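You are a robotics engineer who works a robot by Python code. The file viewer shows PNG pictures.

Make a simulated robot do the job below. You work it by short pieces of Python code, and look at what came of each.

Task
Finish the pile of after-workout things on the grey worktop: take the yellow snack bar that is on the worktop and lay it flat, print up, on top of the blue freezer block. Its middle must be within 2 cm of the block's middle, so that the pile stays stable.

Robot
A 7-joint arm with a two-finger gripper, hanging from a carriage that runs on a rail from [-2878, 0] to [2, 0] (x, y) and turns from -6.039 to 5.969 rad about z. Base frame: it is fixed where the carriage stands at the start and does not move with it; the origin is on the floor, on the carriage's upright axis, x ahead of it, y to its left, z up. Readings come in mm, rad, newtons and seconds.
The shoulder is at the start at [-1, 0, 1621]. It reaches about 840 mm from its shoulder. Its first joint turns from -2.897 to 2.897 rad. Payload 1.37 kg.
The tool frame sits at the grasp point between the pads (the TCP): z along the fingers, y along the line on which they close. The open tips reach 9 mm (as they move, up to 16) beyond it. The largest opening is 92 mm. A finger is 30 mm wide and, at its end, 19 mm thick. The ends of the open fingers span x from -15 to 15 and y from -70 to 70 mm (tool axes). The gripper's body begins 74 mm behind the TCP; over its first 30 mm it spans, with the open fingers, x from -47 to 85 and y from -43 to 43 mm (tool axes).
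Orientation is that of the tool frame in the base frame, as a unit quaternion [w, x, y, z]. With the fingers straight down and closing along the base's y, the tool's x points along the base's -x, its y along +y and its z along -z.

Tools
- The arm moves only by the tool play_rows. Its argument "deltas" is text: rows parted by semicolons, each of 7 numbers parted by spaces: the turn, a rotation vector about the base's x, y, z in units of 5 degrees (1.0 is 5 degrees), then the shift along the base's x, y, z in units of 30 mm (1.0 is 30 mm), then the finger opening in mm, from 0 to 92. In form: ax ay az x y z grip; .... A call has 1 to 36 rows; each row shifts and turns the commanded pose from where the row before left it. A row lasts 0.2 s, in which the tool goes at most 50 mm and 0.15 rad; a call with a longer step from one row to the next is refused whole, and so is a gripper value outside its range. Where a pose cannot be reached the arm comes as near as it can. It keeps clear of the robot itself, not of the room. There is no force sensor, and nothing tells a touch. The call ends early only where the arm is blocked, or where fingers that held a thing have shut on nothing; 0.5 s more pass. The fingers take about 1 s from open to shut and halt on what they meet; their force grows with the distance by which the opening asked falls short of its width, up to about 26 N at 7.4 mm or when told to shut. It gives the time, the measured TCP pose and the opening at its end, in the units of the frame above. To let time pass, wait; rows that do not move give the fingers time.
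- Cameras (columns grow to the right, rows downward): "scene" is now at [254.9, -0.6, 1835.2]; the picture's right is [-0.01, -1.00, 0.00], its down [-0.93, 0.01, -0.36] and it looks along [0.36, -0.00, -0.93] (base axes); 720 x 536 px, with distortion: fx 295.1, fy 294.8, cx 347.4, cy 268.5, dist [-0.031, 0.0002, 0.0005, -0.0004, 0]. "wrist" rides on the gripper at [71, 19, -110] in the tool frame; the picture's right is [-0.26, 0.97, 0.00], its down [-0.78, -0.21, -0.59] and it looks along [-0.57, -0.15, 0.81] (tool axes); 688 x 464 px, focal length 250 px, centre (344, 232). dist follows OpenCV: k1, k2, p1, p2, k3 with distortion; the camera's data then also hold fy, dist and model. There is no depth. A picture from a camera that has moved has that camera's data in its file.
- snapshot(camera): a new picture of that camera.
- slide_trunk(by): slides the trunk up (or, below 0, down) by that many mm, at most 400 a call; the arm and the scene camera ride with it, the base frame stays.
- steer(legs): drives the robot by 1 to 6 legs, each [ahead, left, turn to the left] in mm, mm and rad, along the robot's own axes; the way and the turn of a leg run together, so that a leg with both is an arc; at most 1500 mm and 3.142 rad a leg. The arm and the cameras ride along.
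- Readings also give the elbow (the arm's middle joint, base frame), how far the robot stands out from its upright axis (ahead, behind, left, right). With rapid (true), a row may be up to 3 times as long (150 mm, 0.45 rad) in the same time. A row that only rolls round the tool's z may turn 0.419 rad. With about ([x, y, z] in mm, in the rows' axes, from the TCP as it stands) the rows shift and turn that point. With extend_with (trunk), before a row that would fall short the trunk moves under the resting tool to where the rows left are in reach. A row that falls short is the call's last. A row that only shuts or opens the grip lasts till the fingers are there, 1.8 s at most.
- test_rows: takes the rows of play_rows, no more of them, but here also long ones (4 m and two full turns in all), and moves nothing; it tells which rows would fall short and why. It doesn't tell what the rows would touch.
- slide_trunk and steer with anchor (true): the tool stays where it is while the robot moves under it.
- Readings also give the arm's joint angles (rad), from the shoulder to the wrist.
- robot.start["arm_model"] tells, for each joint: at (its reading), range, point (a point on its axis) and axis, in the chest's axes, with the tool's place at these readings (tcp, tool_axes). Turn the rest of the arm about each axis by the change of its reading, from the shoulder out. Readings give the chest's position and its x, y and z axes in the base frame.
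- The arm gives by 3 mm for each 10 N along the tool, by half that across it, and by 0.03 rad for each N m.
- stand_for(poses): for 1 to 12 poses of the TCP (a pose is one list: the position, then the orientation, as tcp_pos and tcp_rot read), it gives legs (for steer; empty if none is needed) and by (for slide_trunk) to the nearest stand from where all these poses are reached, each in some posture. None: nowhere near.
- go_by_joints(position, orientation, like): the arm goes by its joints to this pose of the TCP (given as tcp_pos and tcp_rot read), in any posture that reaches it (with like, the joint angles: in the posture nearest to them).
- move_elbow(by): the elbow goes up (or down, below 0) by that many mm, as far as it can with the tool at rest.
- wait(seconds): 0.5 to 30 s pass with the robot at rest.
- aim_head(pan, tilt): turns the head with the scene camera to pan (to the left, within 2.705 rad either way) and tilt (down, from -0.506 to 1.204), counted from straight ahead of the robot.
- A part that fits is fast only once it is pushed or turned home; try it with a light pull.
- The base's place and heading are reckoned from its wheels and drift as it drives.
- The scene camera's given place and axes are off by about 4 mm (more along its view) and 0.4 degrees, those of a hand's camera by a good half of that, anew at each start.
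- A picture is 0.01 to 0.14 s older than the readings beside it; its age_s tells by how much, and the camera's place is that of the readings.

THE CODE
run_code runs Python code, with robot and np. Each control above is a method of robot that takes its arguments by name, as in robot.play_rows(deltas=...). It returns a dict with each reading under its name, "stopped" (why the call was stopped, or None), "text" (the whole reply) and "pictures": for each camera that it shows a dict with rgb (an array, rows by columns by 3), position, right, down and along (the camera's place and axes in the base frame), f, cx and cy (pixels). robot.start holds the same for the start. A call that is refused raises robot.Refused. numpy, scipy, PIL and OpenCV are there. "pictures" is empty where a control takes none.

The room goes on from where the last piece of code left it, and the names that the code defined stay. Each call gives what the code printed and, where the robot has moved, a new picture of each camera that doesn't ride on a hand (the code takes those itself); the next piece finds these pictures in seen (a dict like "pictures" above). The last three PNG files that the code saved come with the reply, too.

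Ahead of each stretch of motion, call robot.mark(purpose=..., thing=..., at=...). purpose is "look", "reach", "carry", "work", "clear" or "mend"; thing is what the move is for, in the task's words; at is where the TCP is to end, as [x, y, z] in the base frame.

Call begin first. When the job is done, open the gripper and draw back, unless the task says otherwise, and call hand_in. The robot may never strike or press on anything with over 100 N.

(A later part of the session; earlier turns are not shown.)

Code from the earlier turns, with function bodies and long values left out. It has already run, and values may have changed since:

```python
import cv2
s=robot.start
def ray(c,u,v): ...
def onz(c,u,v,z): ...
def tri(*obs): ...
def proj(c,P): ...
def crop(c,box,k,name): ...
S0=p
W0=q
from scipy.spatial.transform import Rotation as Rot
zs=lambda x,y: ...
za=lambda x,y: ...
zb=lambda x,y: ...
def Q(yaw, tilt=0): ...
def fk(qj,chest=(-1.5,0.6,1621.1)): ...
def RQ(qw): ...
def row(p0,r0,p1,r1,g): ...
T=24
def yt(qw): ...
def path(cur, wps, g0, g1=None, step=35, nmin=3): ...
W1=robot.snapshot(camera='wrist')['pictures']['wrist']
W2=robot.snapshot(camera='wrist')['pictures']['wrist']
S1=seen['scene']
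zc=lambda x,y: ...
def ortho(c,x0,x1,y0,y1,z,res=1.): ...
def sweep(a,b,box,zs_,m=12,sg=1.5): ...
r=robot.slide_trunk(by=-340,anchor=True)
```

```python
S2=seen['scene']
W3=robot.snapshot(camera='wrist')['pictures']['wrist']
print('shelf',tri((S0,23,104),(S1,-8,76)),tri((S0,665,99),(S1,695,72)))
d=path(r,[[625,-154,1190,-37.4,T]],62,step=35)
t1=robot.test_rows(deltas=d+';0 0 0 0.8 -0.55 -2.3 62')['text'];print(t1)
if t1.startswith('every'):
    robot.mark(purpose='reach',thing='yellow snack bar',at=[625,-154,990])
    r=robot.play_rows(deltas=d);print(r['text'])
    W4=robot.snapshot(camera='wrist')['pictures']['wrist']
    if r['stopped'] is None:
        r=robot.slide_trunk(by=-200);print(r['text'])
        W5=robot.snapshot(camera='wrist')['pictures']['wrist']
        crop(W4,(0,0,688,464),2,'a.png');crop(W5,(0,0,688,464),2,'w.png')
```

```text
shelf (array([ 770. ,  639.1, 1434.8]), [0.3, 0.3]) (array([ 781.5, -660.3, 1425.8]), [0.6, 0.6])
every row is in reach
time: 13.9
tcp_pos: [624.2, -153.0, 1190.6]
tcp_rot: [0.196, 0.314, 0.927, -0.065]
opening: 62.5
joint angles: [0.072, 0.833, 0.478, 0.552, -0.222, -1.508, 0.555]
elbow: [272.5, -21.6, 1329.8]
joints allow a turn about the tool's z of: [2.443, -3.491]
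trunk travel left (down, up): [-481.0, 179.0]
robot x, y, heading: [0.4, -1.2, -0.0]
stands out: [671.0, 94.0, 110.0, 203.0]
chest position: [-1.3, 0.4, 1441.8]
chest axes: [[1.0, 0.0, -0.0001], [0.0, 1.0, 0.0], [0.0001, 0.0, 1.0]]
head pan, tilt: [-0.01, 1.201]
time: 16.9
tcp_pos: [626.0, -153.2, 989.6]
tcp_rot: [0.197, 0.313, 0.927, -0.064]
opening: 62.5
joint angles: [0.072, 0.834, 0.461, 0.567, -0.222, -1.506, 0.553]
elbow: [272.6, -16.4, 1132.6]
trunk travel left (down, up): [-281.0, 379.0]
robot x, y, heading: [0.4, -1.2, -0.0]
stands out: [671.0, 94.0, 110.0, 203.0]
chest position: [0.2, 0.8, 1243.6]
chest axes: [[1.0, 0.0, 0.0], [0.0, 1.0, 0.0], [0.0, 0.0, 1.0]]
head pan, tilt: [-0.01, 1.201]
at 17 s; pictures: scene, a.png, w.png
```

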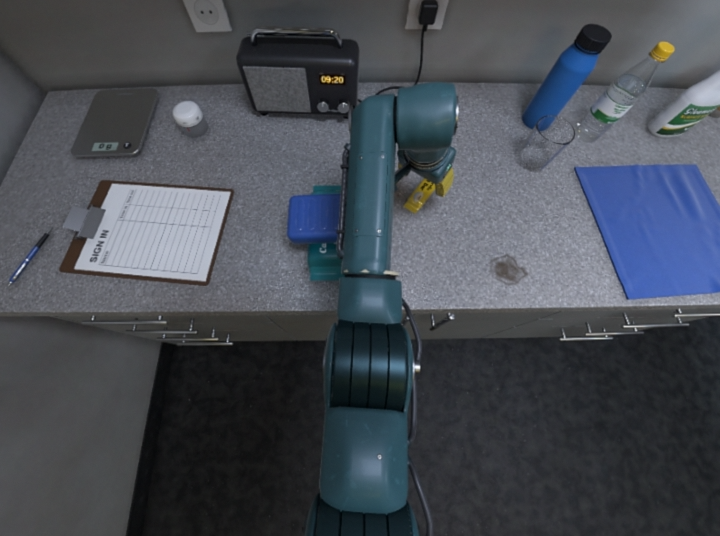

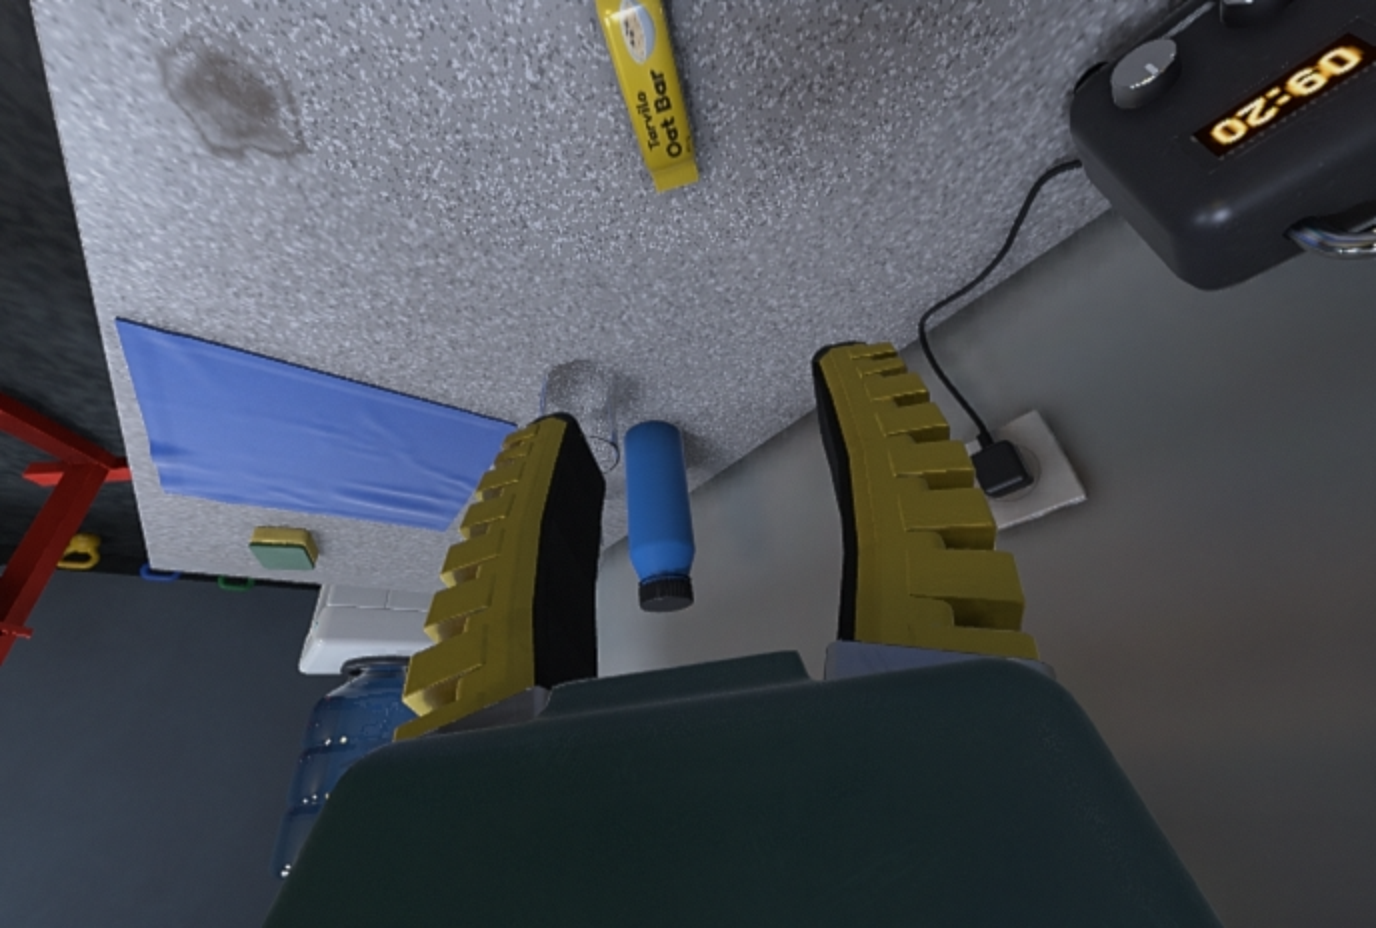

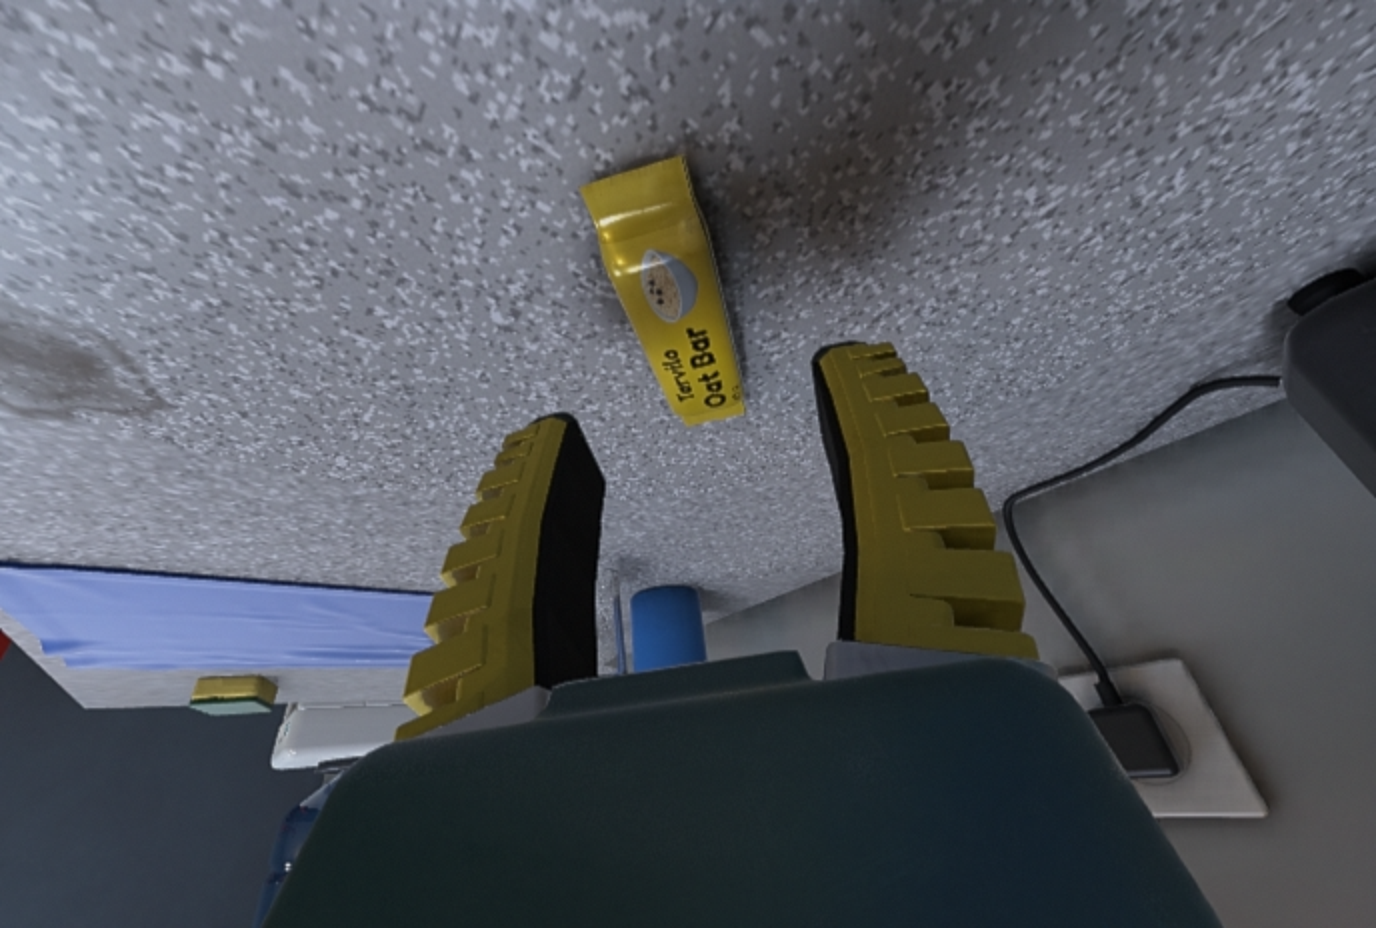

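```python
S3=seen['scene']
print('W4-W5');sweep(W4,W5,(680,790,-190,-80),range(900,917,4),sg=1)
print('W2-W5');sweep(W2,W5,(530,630,-300,-200),range(900,917,4),sg=1)
from scipy.optimize import least_squares
# matched patches on the plane -> triangulated heights
def matches(a,b,box,z,res=.5,h=30,m=24,st=50,thr=.6):
    x0,x1,y0,y1=box
    A,Bb=[cv2.cvtColor(ortho(c,*box,z,res),cv2.COLOR_RGB2GRAY).astype('f4') for c in (a,b)];ok=(A>40)&(Bb>40)
    A,Bb=[cv2.GaussianBlur(i,(0,0),2)-cv2.GaussianBlur(i,(0,0),14) for i in (A,Bb)];out=[]
    for i in range(h+m,A.shape[0]-h-m,st):
        for j in range(h+m,A.shape[1]-h-m,st):
            if ok[i-h-m:i+h+m,j-h-m:j+h+m].mean()<.97: continue
            cc=cv2.matchTemplate(A[i-h-m:i+h+m,j-h-m:j+h+m],Bb[i-h:i+h,j-h:j+h],cv2.TM_CCOEFF_NORMED);_,mx,_,l=cv2.minMaxLoc(cc)
            if mx>thr:
                Pb=[x1-i*res,y1-j*res,z];Pa=[x1-(i+l[1]-m)*res,y1-(j+l[0]-m)*res,z]
                out.append((a,proj(a,Pa),b,proj(b,Pb)))
    return out
ALL=[]
for n,a,b in (('45',W4,W5),('25',W2,W5),('35',W3,W5),('15',W1,W5),('34',W3,W4),('02',W0,W2),('S3W5',S3,W5)):
    mm=matches(a,b,(420,820,-400,0),908);ALL+=mm
    if mm:
        Z=np.array([[tri((a,*u),(b,*v))[0][2],tri((a,*u),(b,*v))[1][0]] for a,u,b,v in mm]);print(n,len(mm),np.percentile(Z[:,0],[20,50,80]),np.median(Z[:,1]))
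h2=lambda x,y:(x/2-.5,y/2-.5)
for a,b in [((435,935),(744,415)),((265,952),(687,425)),((250,153),(580,187)),((492,112),(683,155)),((360,485),(660,301)),((392,830),(713,400))]:
    print(tri((W2,*zc(*a)),(W5,*h2(*b))))
crop(W5,(250,60,450,260),5,'a.png')
crop(S3,(270,130,470,300),6,'b.png')
Rt=RQ(r['tcp_rot'])
for pt in [(0,31,14),(0,-31,14),(10,31,14),(10,-31,14),(-10,-31,14),(0,0,0)]: print(pt,(proj(W5,r['tcp_pos']+Rt.apply(pt))+.5-[250,60])*5)
```

```text
W4-W5
900 0.16 a-b dx,dy -8 2
904 0.19 a-b dx,dy -6 1
908 0.2 a-b dx,dy -3 0
912 0.21 a-b dx,dy -1 0
916 0.18 a-b dx,dy 2 -1
W2-W5
900 0.74 a-b dx,dy 2 10
904 0.84 a-b dx,dy 1 8
908 0.93 a-b dx,dy 0 5
912 0.91 a-b dx,dy -1 2
916 0.91 a-b dx,dy -1 0
45 56 [912.2 912.4 912.7] 0.1
25 81 [914.2 915.3 919.7] 0.4
35 83 [914.5 915.2 916.2] 0.2
15 83 [914.1  914.5  915.36] 0.1
34 98 [912.  913.4 913.8] 0.7
02 59 [909.7  910.   910.24] 1.4
S3W5 53 [908.84 910.   910.7 ] 0.2
(array([ 700.9, -193.4,  927.2]), [0.3, 0.3])
(array([ 685.2, -217.4,  923.1]), [0.5, 0.5])
(array([ 587.4, -142.8,  923.3]), [0.8, 0.8])
(array([ 604.6, -118.6,  925.9]), [0.8, 0.8])
(array([ 622.9, -154.8,  936.2]), [0.0, 0.0])
(array([ 670.1, -183.1,  937.7]), [0.0, 0.0])
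(0, 31, 14) [739.55217949 669.41974346]
(0, -31, 14) [223.55011285 791.30750614]
(10, 31, 14) [726.4809932  588.90643005]
(10, -31, 14) [190.94964068 720.98467832]
(-10, -31, 14) [253.76162309 856.47707861]
(0, 0, 0) [473.01439399 798.61647132]
at 17 s; pictures: a.png, b.png
```

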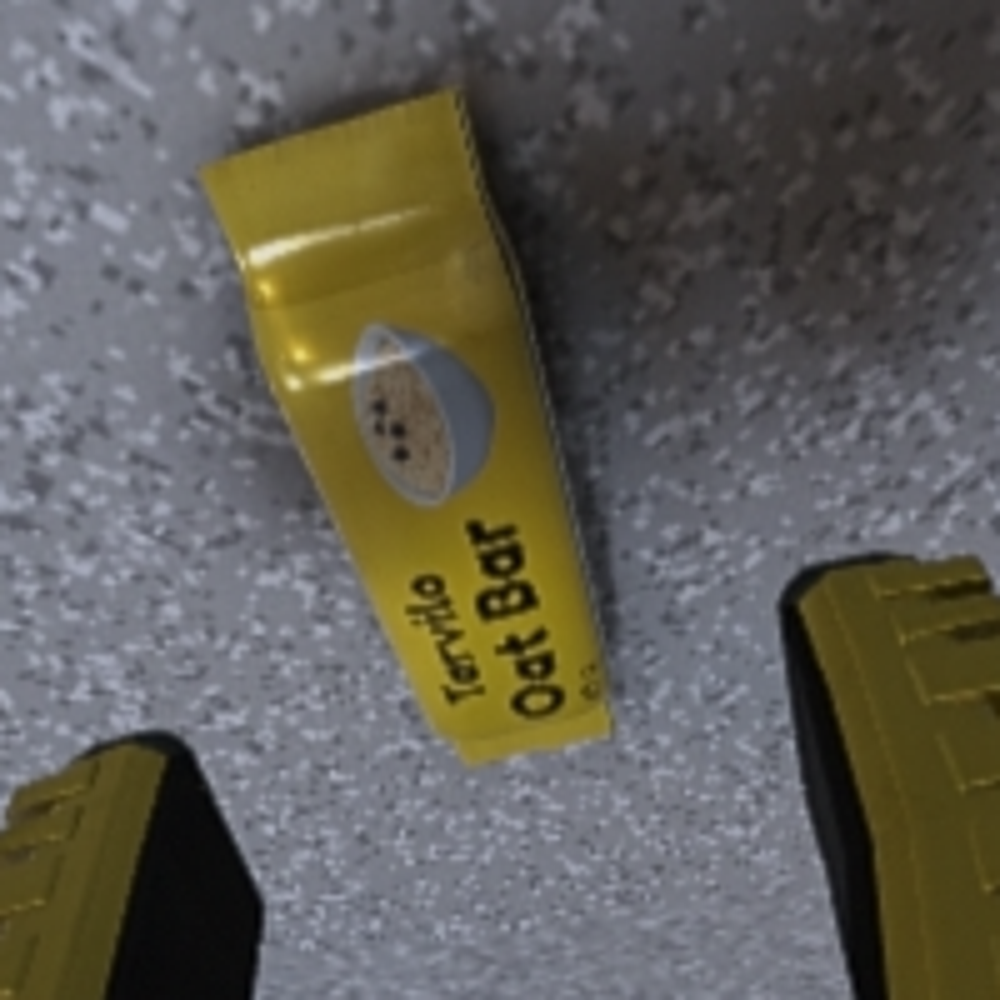

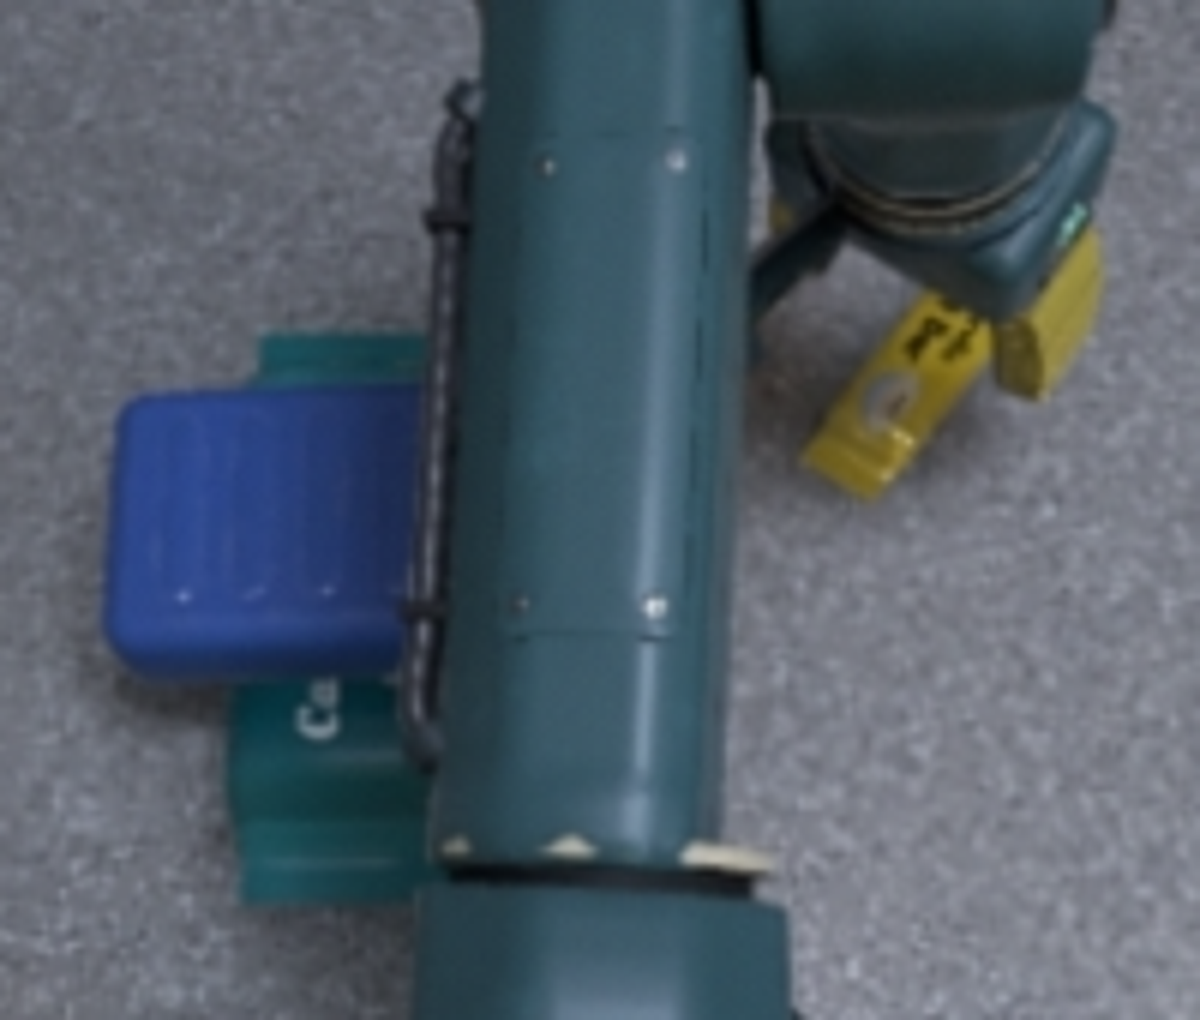

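```python
G=[645.5,-168.7,935]
d=path(r,[[642,-166,958,-37.4,T],G+[-37.4,T]],52,step=14)
t1=robot.test_rows(deltas=d)['text'];print(t1)
if t1.startswith('every'):
    robot.mark(purpose='reach',thing='yellow snack bar',at=G)
    r=robot.play_rows(deltas=d);print(r['text'])
    W6=robot.snapshot(camera='wrist')['pictures']['wrist'];crop(W6,(0,0,688,464),2,'w.png')
    for n,a,b in (('56',W5,W6),('46',W4,W6)):
        mm=matches(a,b,(520,780,-320,-20),912)
        if mm:
            Z=np.array([tri((a,*u),(b,*v))[0][2] for a,u,b,v in mm]);print(n,len(mm),np.percentile(Z,[20,50,80]))
```

```text
every row is in reach
time: 18.5
tcp_pos: [643.3, -169.5, 934.6]
tcp_rot: [0.198, 0.312, 0.927, -0.068]
opening: 52.1
joint angles: [0.094, 0.991, 0.239, 0.407, -0.23, -1.281, 0.583]
elbow: [287.6, -27.0, 1142.2]
joints allow a turn about the tool's z of: [2.443, -3.491]
trunk travel left (down, up): [-281.0, 379.0]
robot x, y, heading: [0.4, -1.2, -0.0]
stands out: [686.0, 94.0, 110.0, 215.0]
chest position: [0.2, 0.8, 1243.6]
chest axes: [[1.0, 0.0, 0.0], [0.0, 1.0, 0.0], [0.0, 0.0, 1.0]]
head pan, tilt: [-0.01, 1.201]
56 26 [909.3  909.95 910.5 ]
46 15 [910.98 911.3  911.52]
at 18 s; pictures: scene, w.png
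```

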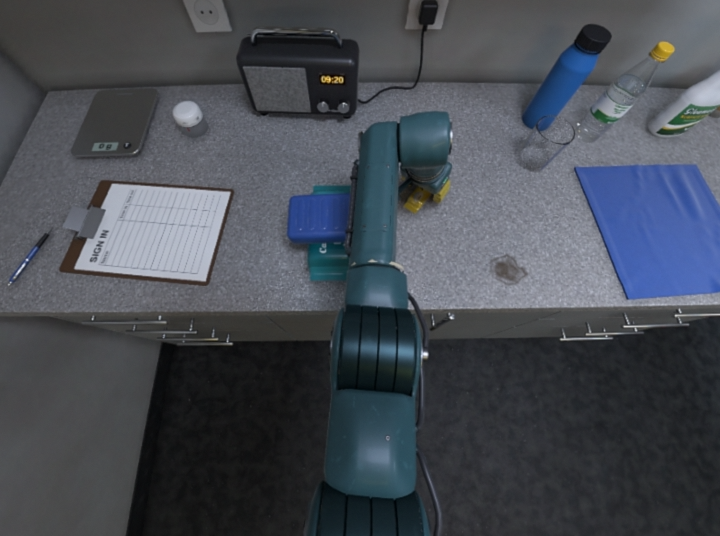

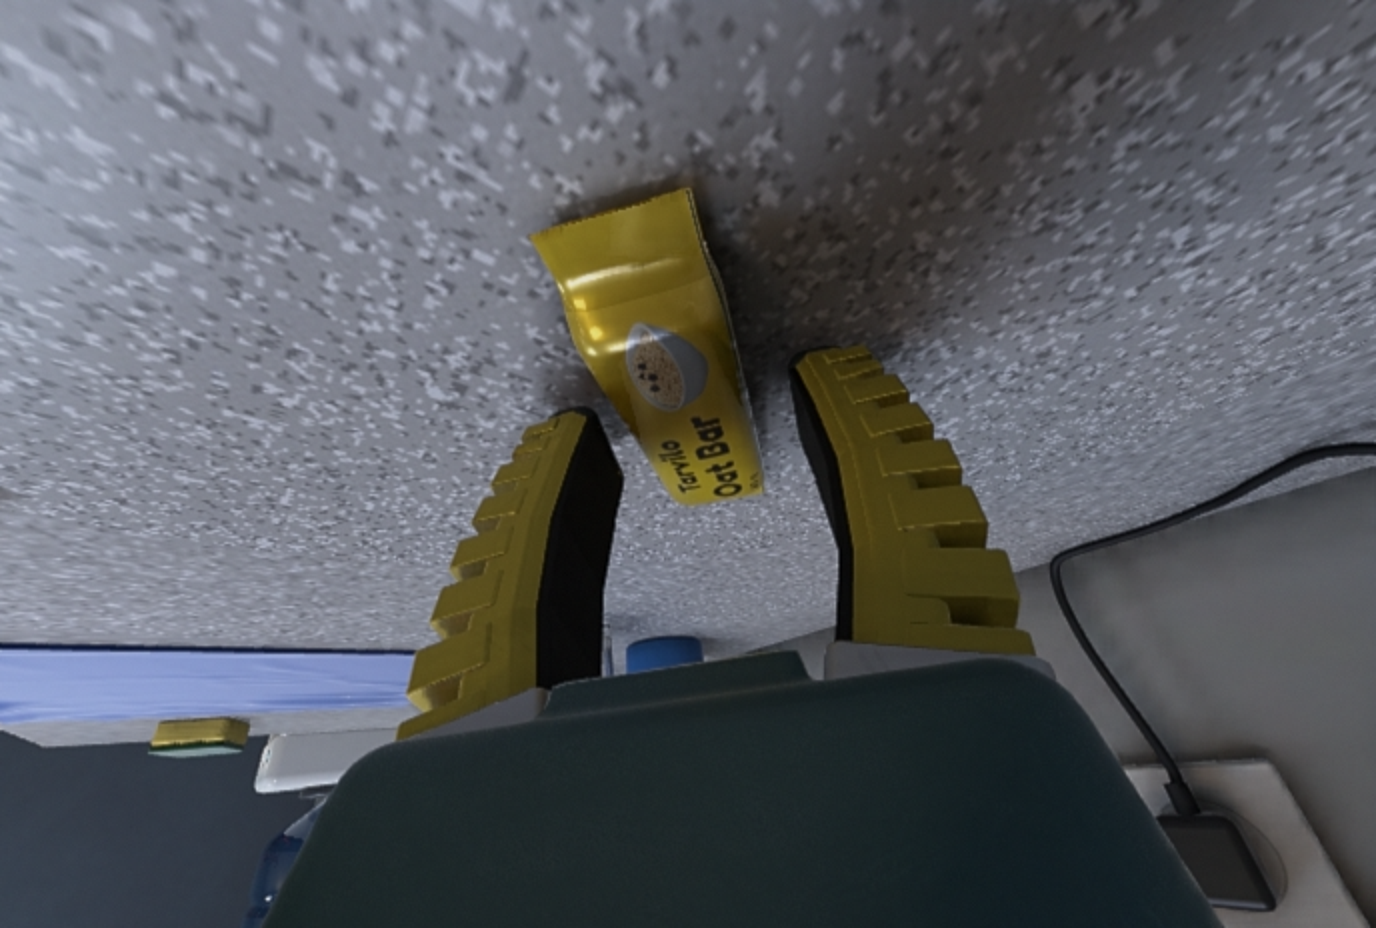

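```python
r=robot.play_rows(deltas='0 0 0 0 0 0 23');print(r['text'])
rg=r
W7=robot.snapshot(camera='wrist')['pictures']['wrist'];crop(W7,(0,0,688,464),2,'w.png')
B=np.array([onz(S0,*zs(*c),988) for c in [(178,378),(588,368),(595,596),(172,606)]]);print(B,B.mean(0))
d=path(r,[[637,-163,1005,-38,T],[600,-95,1068,-55,T],[543,31,1062,-89,T]],23,step=26)
print(robot.test_rows(deltas=d+';0 0 0 0 0 -1.6 23')['text'])
```

```text
time: 19.6
tcp_pos: [644.3, -168.8, 935.7]
tcp_rot: [0.198, 0.312, 0.927, -0.068]
opening: 28.2
joint angles: [0.094, 0.991, 0.241, 0.408, -0.23, -1.283, 0.581]
elbow: [287.6, -27.0, 1142.2]
joints allow a turn about the tool's z of: [2.443, -3.491]
trunk travel left (down, up): [-281.0, 379.0]
robot x, y, heading: [0.4, -1.2, -0.0]
stands out: [680.0, 94.0, 110.0, 207.0]
chest position: [0.3, 0.8, 1243.6]
chest axes: [[1.0, 0.0, 0.0001], [0.0, 1.0, 0.0], [-0.0001, 0.0, 1.0]]
head pan, tilt: [-0.01, 1.201]
[[591.2365267  105.8846882  988.        ]
 [593.68113394 -52.50066947 988.        ]
 [502.07290414 -52.37132106 988.        ]
 [499.89326119 105.12205813 988.        ]] [546.72095649  26.53368895 988.        ]
every row is in reach
at 20 s; pictures: scene, w.png
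```

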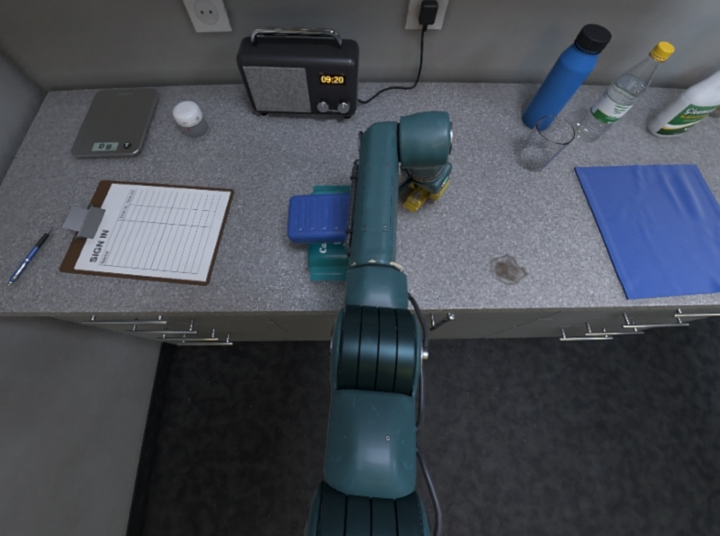

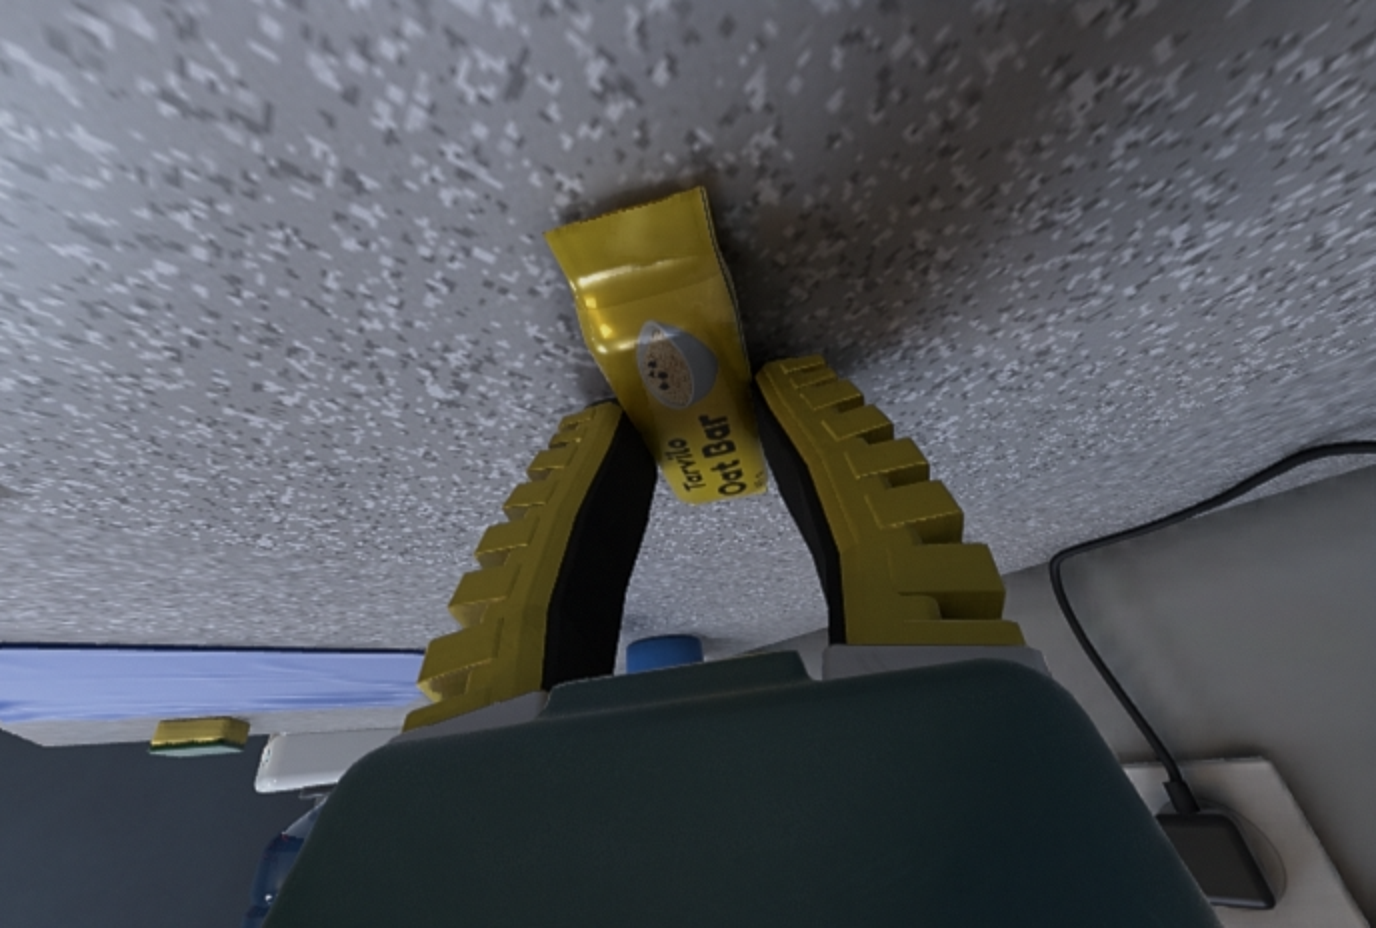

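```python
robot.mark(purpose='carry',thing='yellow snack bar',at=[543,31,1062])
r=robot.play_rows(deltas=d);print(r['text'])
W8=robot.snapshot(camera='wrist')['pictures']['wrist'];crop(W8,(0,0,688,464),2,'w.png')
S4=robot.snapshot(camera='scene')['pictures']['scene'];crop(S4,(250,130,450,300),6,'b.png')
```

```text
time: 23.9
tcp_pos: [544.1, 30.2, 1062.3]
tcp_rot: [0.148, 0.688, 0.696, -0.146]
opening: 27.5
joint angles: [-0.318, 0.897, 0.599, 0.442, -0.447, -2.03, 1.693]
elbow: [264.7, 84.3, 1168.6]
joints allow a turn about the tool's z of: [1.222, -4.712]
trunk travel left (down, up): [-281.0, 379.0]
robot x, y, heading: [0.4, -1.2, -0.0]
stands out: [587.0, 94.0, 226.0, 111.0]
chest position: [0.1, 0.7, 1243.6]
chest axes: [[1.0, 0.0, -0.0002], [0.0, 1.0, -0.0001], [0.0002, 0.0001, 1.0]]
head pan, tilt: [-0.01, 1.201]
at 24 s; pictures: scene, w.png, b.png
```

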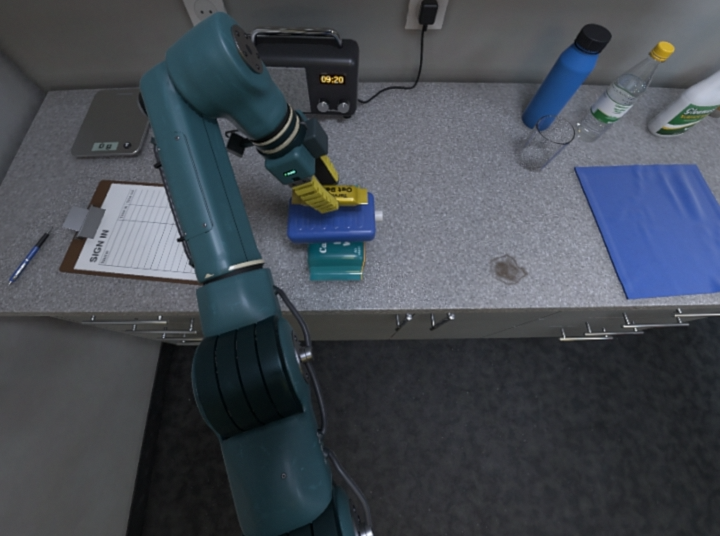

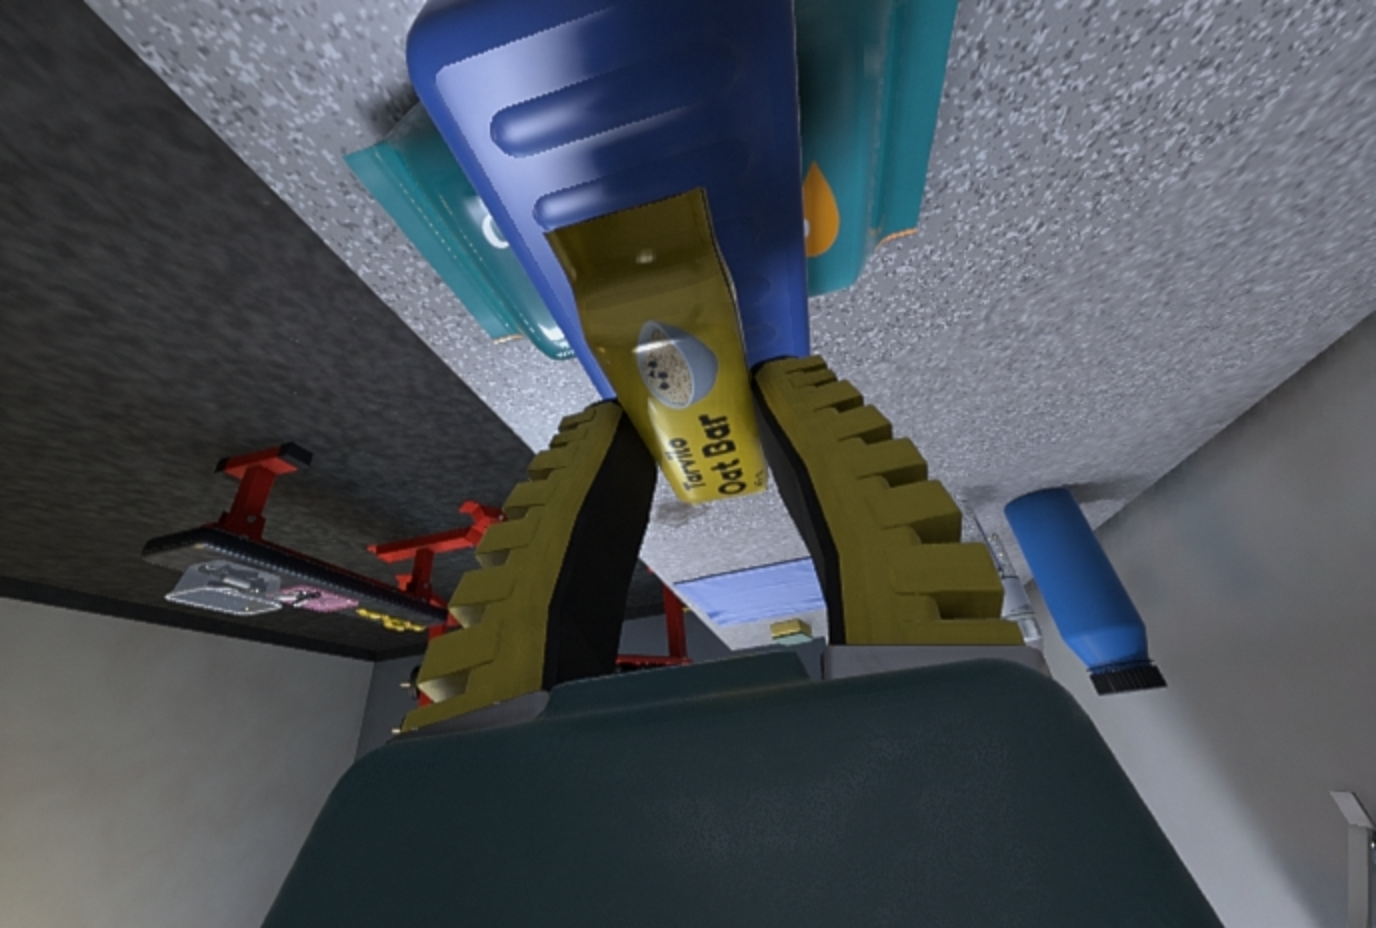

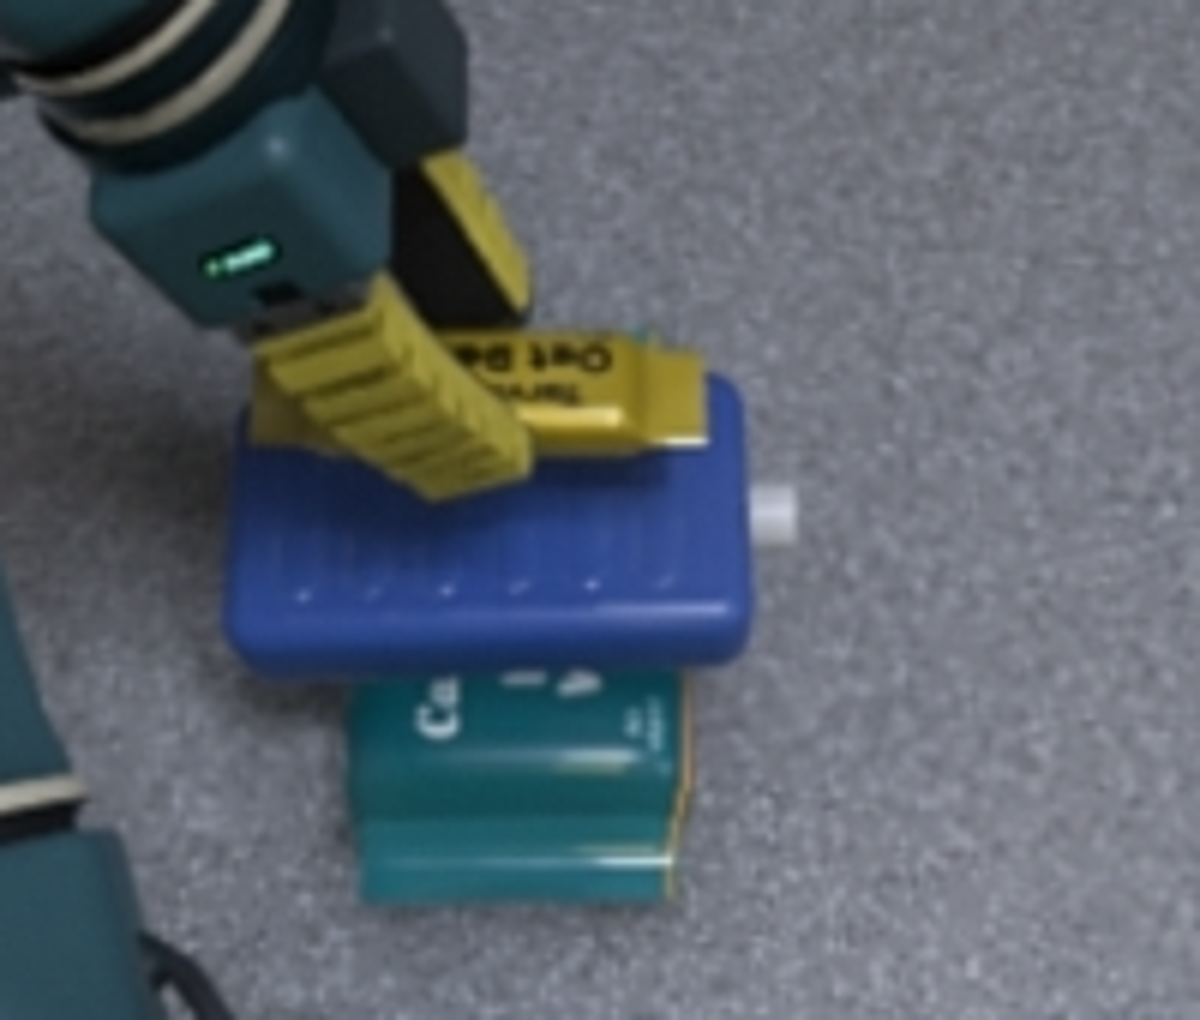

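```python
z4=lambda x,y:(250+x/6-.5,130+y/6-.5)
print('rib1',tri((W8,*h2(510,132)),(S4,*z4(304,596))),tri((W8,*h2(510,132)),(W0,*za(556,531))),tri((S0,*zs(237,557)),(S4,*z4(304,596))))
print('rib2',tri((W8,*h2(548,212)),(S4,*z4(375,593))))
print('pack',tri((W8,*h2(344,156)),(S4,*z4(362,902))),tri((W8,*h2(344,156)),(W0,*za(392,122))))
for n,a,b in (('S4W8',S4,W8),('W5W8',W5,W8),('W2W8',W2,W8),('W7W8',W7,W8)):
    mm=matches(a,b,(400,800,-220,150),911)
    if mm:
        Z=np.array([[tri((a,*u),(b,*v))[0][2],tri((a,*u),(b,*v))[1][0]] for a,u,b,v in mm]);print(n,len(mm),np.percentile(Z[:,0],[20,50,80]),np.median(Z[:,1]))
# rounded box fitted to the outlines
obs=[(W8,h2(*a)) for a in [(425,5),(407,45),(420,100),(480,197),(545,300),(600,393),(794,20),(800,130),(806,260),(809,345)]]
obs+=[(S4,z4(*a)) for a in [(232,480),(224,600),(236,657),(300,677),(500,670),(700,664),(745,645),(753,590),(746,430),(733,385)]]
obs+=[(S3,(270+x/6-.5,130+y/6-.5)) for x,y in [(200,390),(380,384),(124,405)]]
obs+=[(W0,za(*a)) for a in [(250,447),(480,394),(560,386),(620,420),(669,475),(630,605),(588,705),(450,738),(300,768)]]
obs+=[(S0,zs(*a)) for a in [(300,373),(500,368),(591,430),(595,560),(450,606),(240,610),(170,540),(174,430)]]
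def res(v):
    cx,cy,zt,a,b,h,rad,yaw=v;Rm=Rot.from_euler('z',-yaw,degrees=True);out=[]
    for c,uv in obs:
        o,dd=ray(c,*uv);t0=(np.array([cx,cy,zt])-o)@dd;Pp=Rm.apply(o+np.outer(np.arange(t0-120,t0+120,.25),dd)-[cx,cy,zt-h/2])
        qq=np.abs(Pp)-(np.array([a,b,h])/2-rad);sd=np.linalg.norm(np.maximum(qq,0),axis=1)+np.minimum(qq.max(1),0)-rad
        out.append(sd.min()*(2 if c is W8 else .5 if c is S0 else 1))
    return out
f=least_squares(res,[544,30,995,90,160,33,8,1],diff_step=1e-3);print(f.x.round(1),np.round(f.fun,1))
print(yt(r['tcp_rot']),yt(rg['tcp_rot']))
crop(W8,(190,0,420,150),5,'a.png')
```

```text
rib1 (array([515.6,  81.6, 987.8]), [0.2, 0.2]) (array([515.6,  86.3, 993.2]), [3.2, 3.2]) (array([522.3,  83.2, 975.8]), [0.7, 0.7])
rib2 (array([515.4,  59.8, 989.9]), [0.4, 0.4])
pack (array([436.9,  68.1, 932.5]), [0.1, 0.1]) (array([436.5,  71.9, 935.4]), [3.5, 3.5])
S4W8 47 [909.3 909.6 909.8] 1.1
W5W8 20 [913.08 913.5  913.62] 0.8
W2W8 36 [913.9 914.2 914.7] 1.7
W7W8 11 [914.1 914.4 914.6] 0.6
[ 5.458e+02  2.650e+01  9.931e+02  8.960e+01  1.572e+02  2.830e+01
 -7.300e+00  5.000e-01] [-0.4 -2.5 -0.6 -0.2  0.2  2.5  0.6  1.   1.1  0.5 -0.2 -0.1 -1.   0.5
 -0.3 -0.8 -1.1  0.4  1.3 -1.6 -2.3 -1.7 -1.8  0.2  1.9  0.8  3.   2.2
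  3.   2.3 -1.6 -0.6  0.2  0.4  0.3  0.  -1.7 -1.6  0.6  0.4]
(np.float64(-89.33257012521268), np.float64(23.98601701956043)) (np.float64(-37.234223021497385), np.float64(24.162207713228767))
at 24 s; pictures: a.png
```

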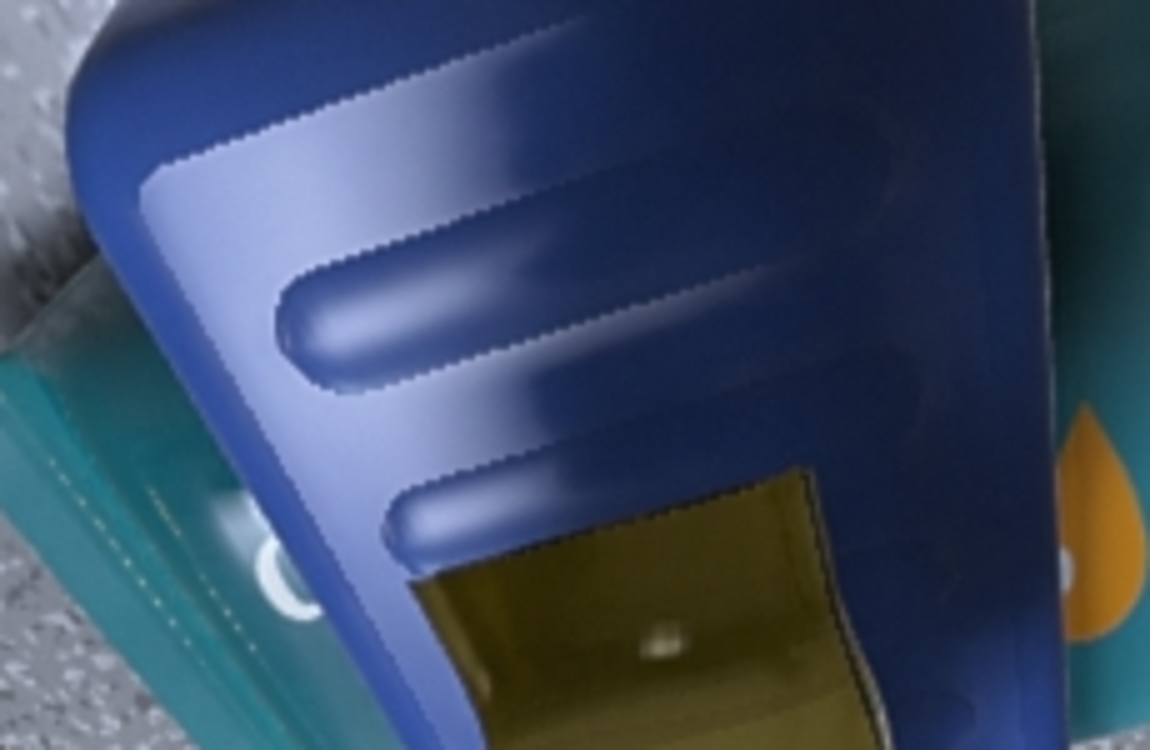

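```python
x0=np.array([545,28,992,90,160,33,10,.5])
f=least_squares(lambda v:res(x0+v-100),np.full(8,100.),diff_step=2e-3,bounds=([80]*6+[96,95],[120]*6+[105,105]));print((x0+f.x-100).round(1),np.round(f.fun,1))
robot.mark(purpose='carry',thing='yellow snack bar',at=[544.5,28.5,1016])
r=robot.play_rows(deltas=path(r,[[544.5,28.5,1028,-89.3,24.1]],23,step=13));print(r['text'])
W9=robot.snapshot(camera='wrist')['pictures']['wrist'];crop(W9,(0,0,688,464),2,'w.png');crop(W9,(170,0,440,180),5,'a.png')
mm=matches(W8,W9,(400,800,-220,150),911)
Z=np.array([tri((a,*u),(b,*v))[0][2] for a,u,b,v in mm]);print(len(mm),np.percentile(Z,[20,50,80]))
```

```text
[5.455e+02 2.690e+01 9.959e+02 9.130e+01 1.588e+02 3.410e+01 6.000e+00
 5.000e-01] [-2.  -2.4 -1.4 -0.7 -0.4  2.7  0.5  1.   1.1  0.5 -0.9 -0.9 -1.2  0.3
 -0.7 -1.5 -0.8  0.5  1.4 -1.4 -3.  -2.1 -2.9 -0.4  2.   2.4  4.9  4.3
  3.8  2.9 -2.6 -1.2  0.3  0.6  0.2 -0.  -2.3 -2.3  0.1 -0.1]
time: 25.2
tcp_pos: [543.9, 30.2, 1026.1]
tcp_rot: [0.147, 0.687, 0.696, -0.146]
opening: 27.5
joint angles: [-0.316, 0.838, 0.581, 0.461, -0.435, -1.976, 1.719]
elbow: [260.3, 84.2, 1152.9]
joints allow a turn about the tool's z of: [1.222, -4.712]
trunk travel left (down, up): [-281.0, 379.0]
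robot x, y, heading: [0.4, -1.2, -0.0]
stands out: [588.0, 94.0, 225.0, 111.0]
chest position: [0.3, 0.8, 1243.6]
chest axes: [[1.0, 0.0, 0.0001], [0.0, 1.0, 0.0], [-0.0001, 0.0, 1.0]]
head pan, tilt: [-0.01, 1.201]
46 [914.8  916.05 918.6 ]
at 25 s; pictures: scene, w.png, a.png
```

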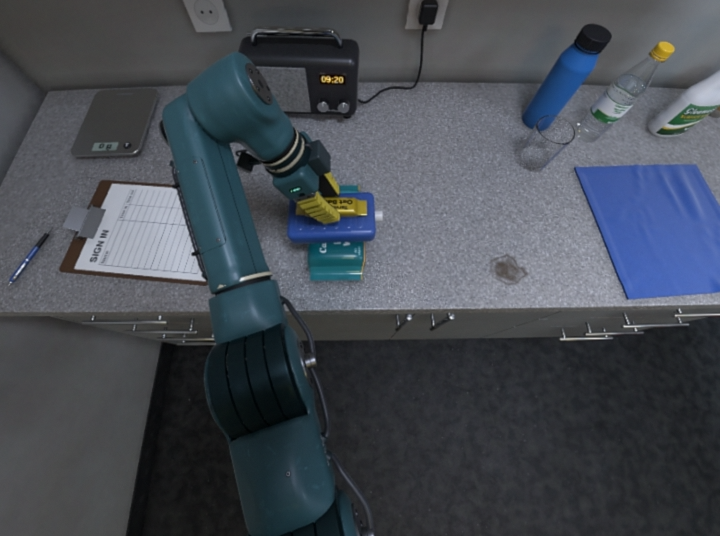

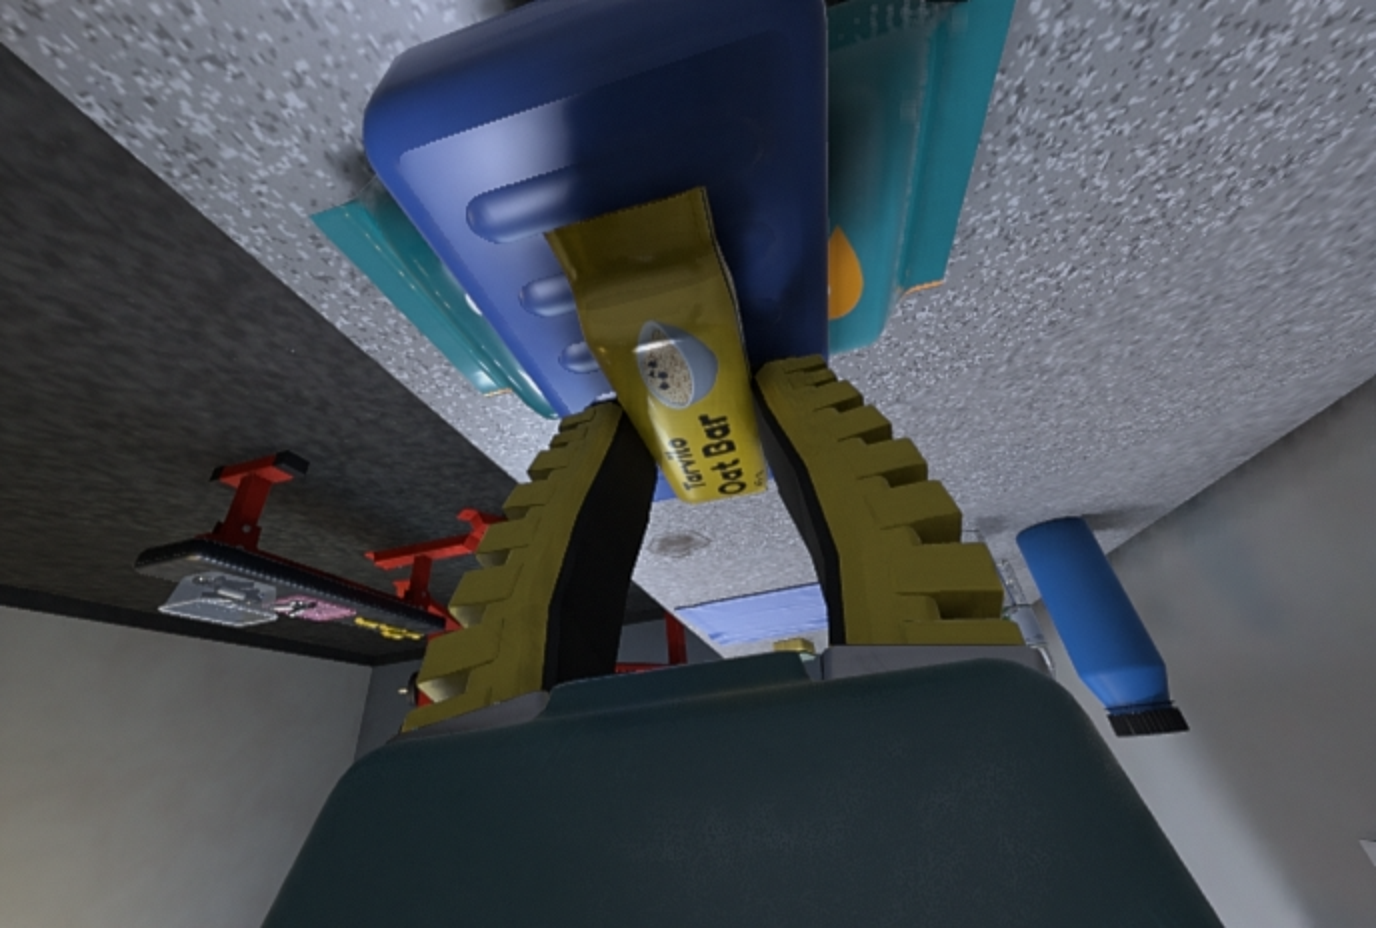

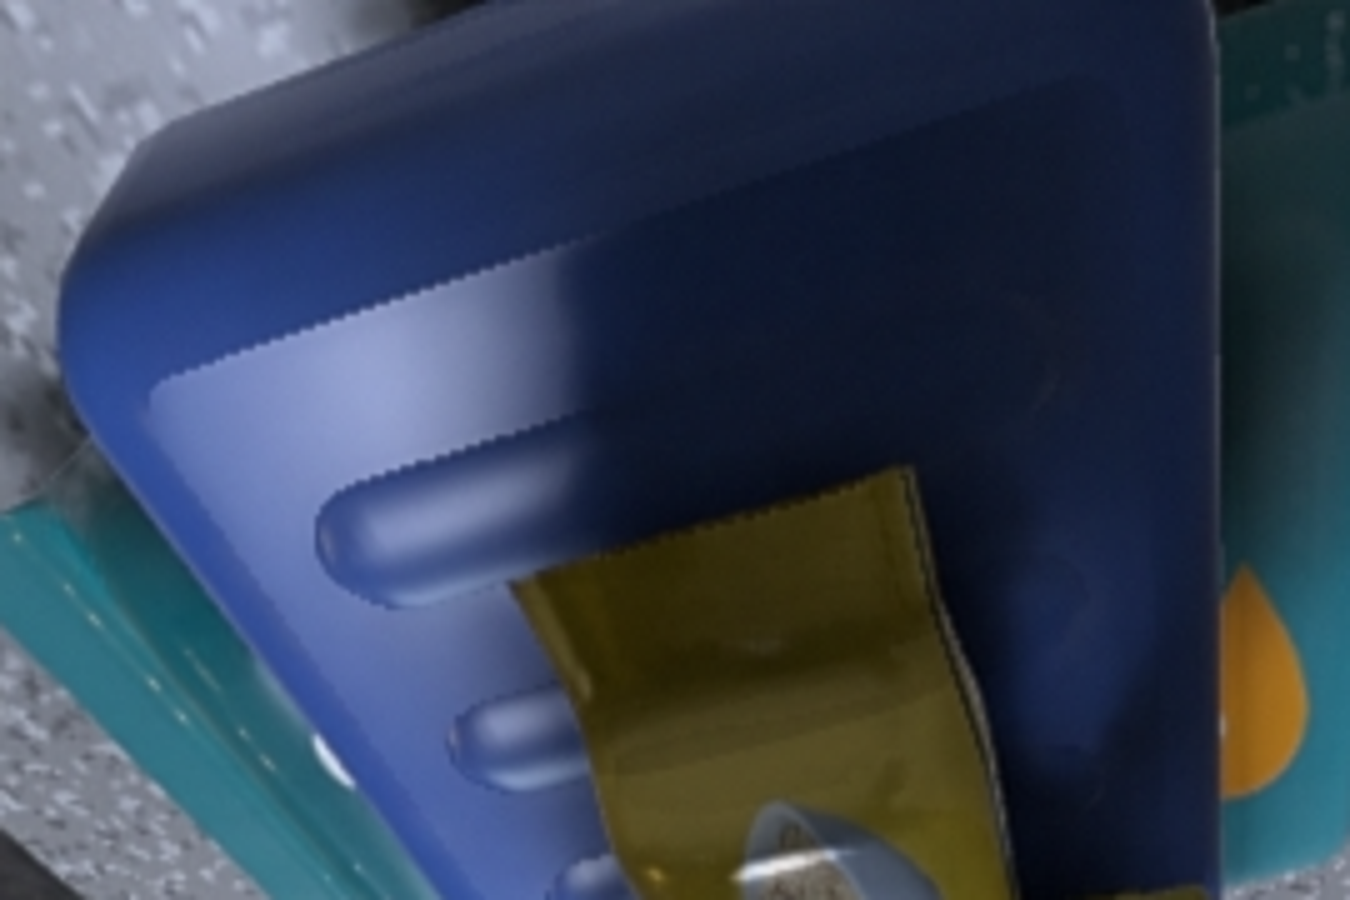

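```python
a8=lambda x,y:(190+x/5-.5,y/5-.5);a9=lambda x,y:(170+x/5-.5,y/5-.5)
for a,b in [((146,177),(155,390)),((277,325),(316,540)),((383,530),(447,742)),((1085,402),(1243,565))]:
    print(tri((W8,*a8(*a)),(W9,*a9(*b))))
print(tri((W8,*h2(344,156)),(W9,*h2(310,215))))
for z in (986,989,992,995,998):
    print(z,[onz(W8,*a8(*a),z)[:2].round(1) for a in((200,151),(500,46),(400,243))],[onz(W9,*a9(*a),z)[:2].round(1) for a in((200,369),(550,251),(450,453))])
S5=seen['scene'];crop(S5,(270,170,400,260),9,'b.png')
```

```text
(array([510.5, 100.5, 997.2]), [0.5, 0.5])
(array([515. ,  87. , 997.9]), [0.4, 0.4])
(array([514.2,  64.6, 997.2]), [0.3, 0.3])
(array([599.2,  40.1, 971.4]), [0.1, 0.1])
(array([439. ,  69.1, 935.8]), [0.3, 0.3])
986 [array([512.1,  98.1]), array([542.8,  98. ]), array([526.6,  86. ])] [array([509.4,  96.1]), array([540.3,  96.2]), array([525.1,  84.3])]
989 [array([513.1,  99. ]), array([543.2,  98.9]), array([527.3,  87.1])] [array([510.9,  97.2]), array([540.9,  97.4]), array([526.1,  85.7])]
992 [array([514.1,  99.8]), array([543.6,  99.7]), array([528. ,  88.2])] [array([512.3,  98.4]), array([541.6,  98.5]), array([527.2,  87.2])]
995 [array([515.2, 100.7]), array([544. , 100.6]), array([528.8,  89.3])] [array([513.8,  99.5]), array([542.2,  99.7]), array([528.2,  88.6])]
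998 [array([516.2, 101.6]), array([544.4, 101.5]), array([529.5,  90.5])] [array([515.2, 100.7]), array([542.8, 100.8]), array([529.2,  90.1])]
at 25 s; pictures: b.png
```

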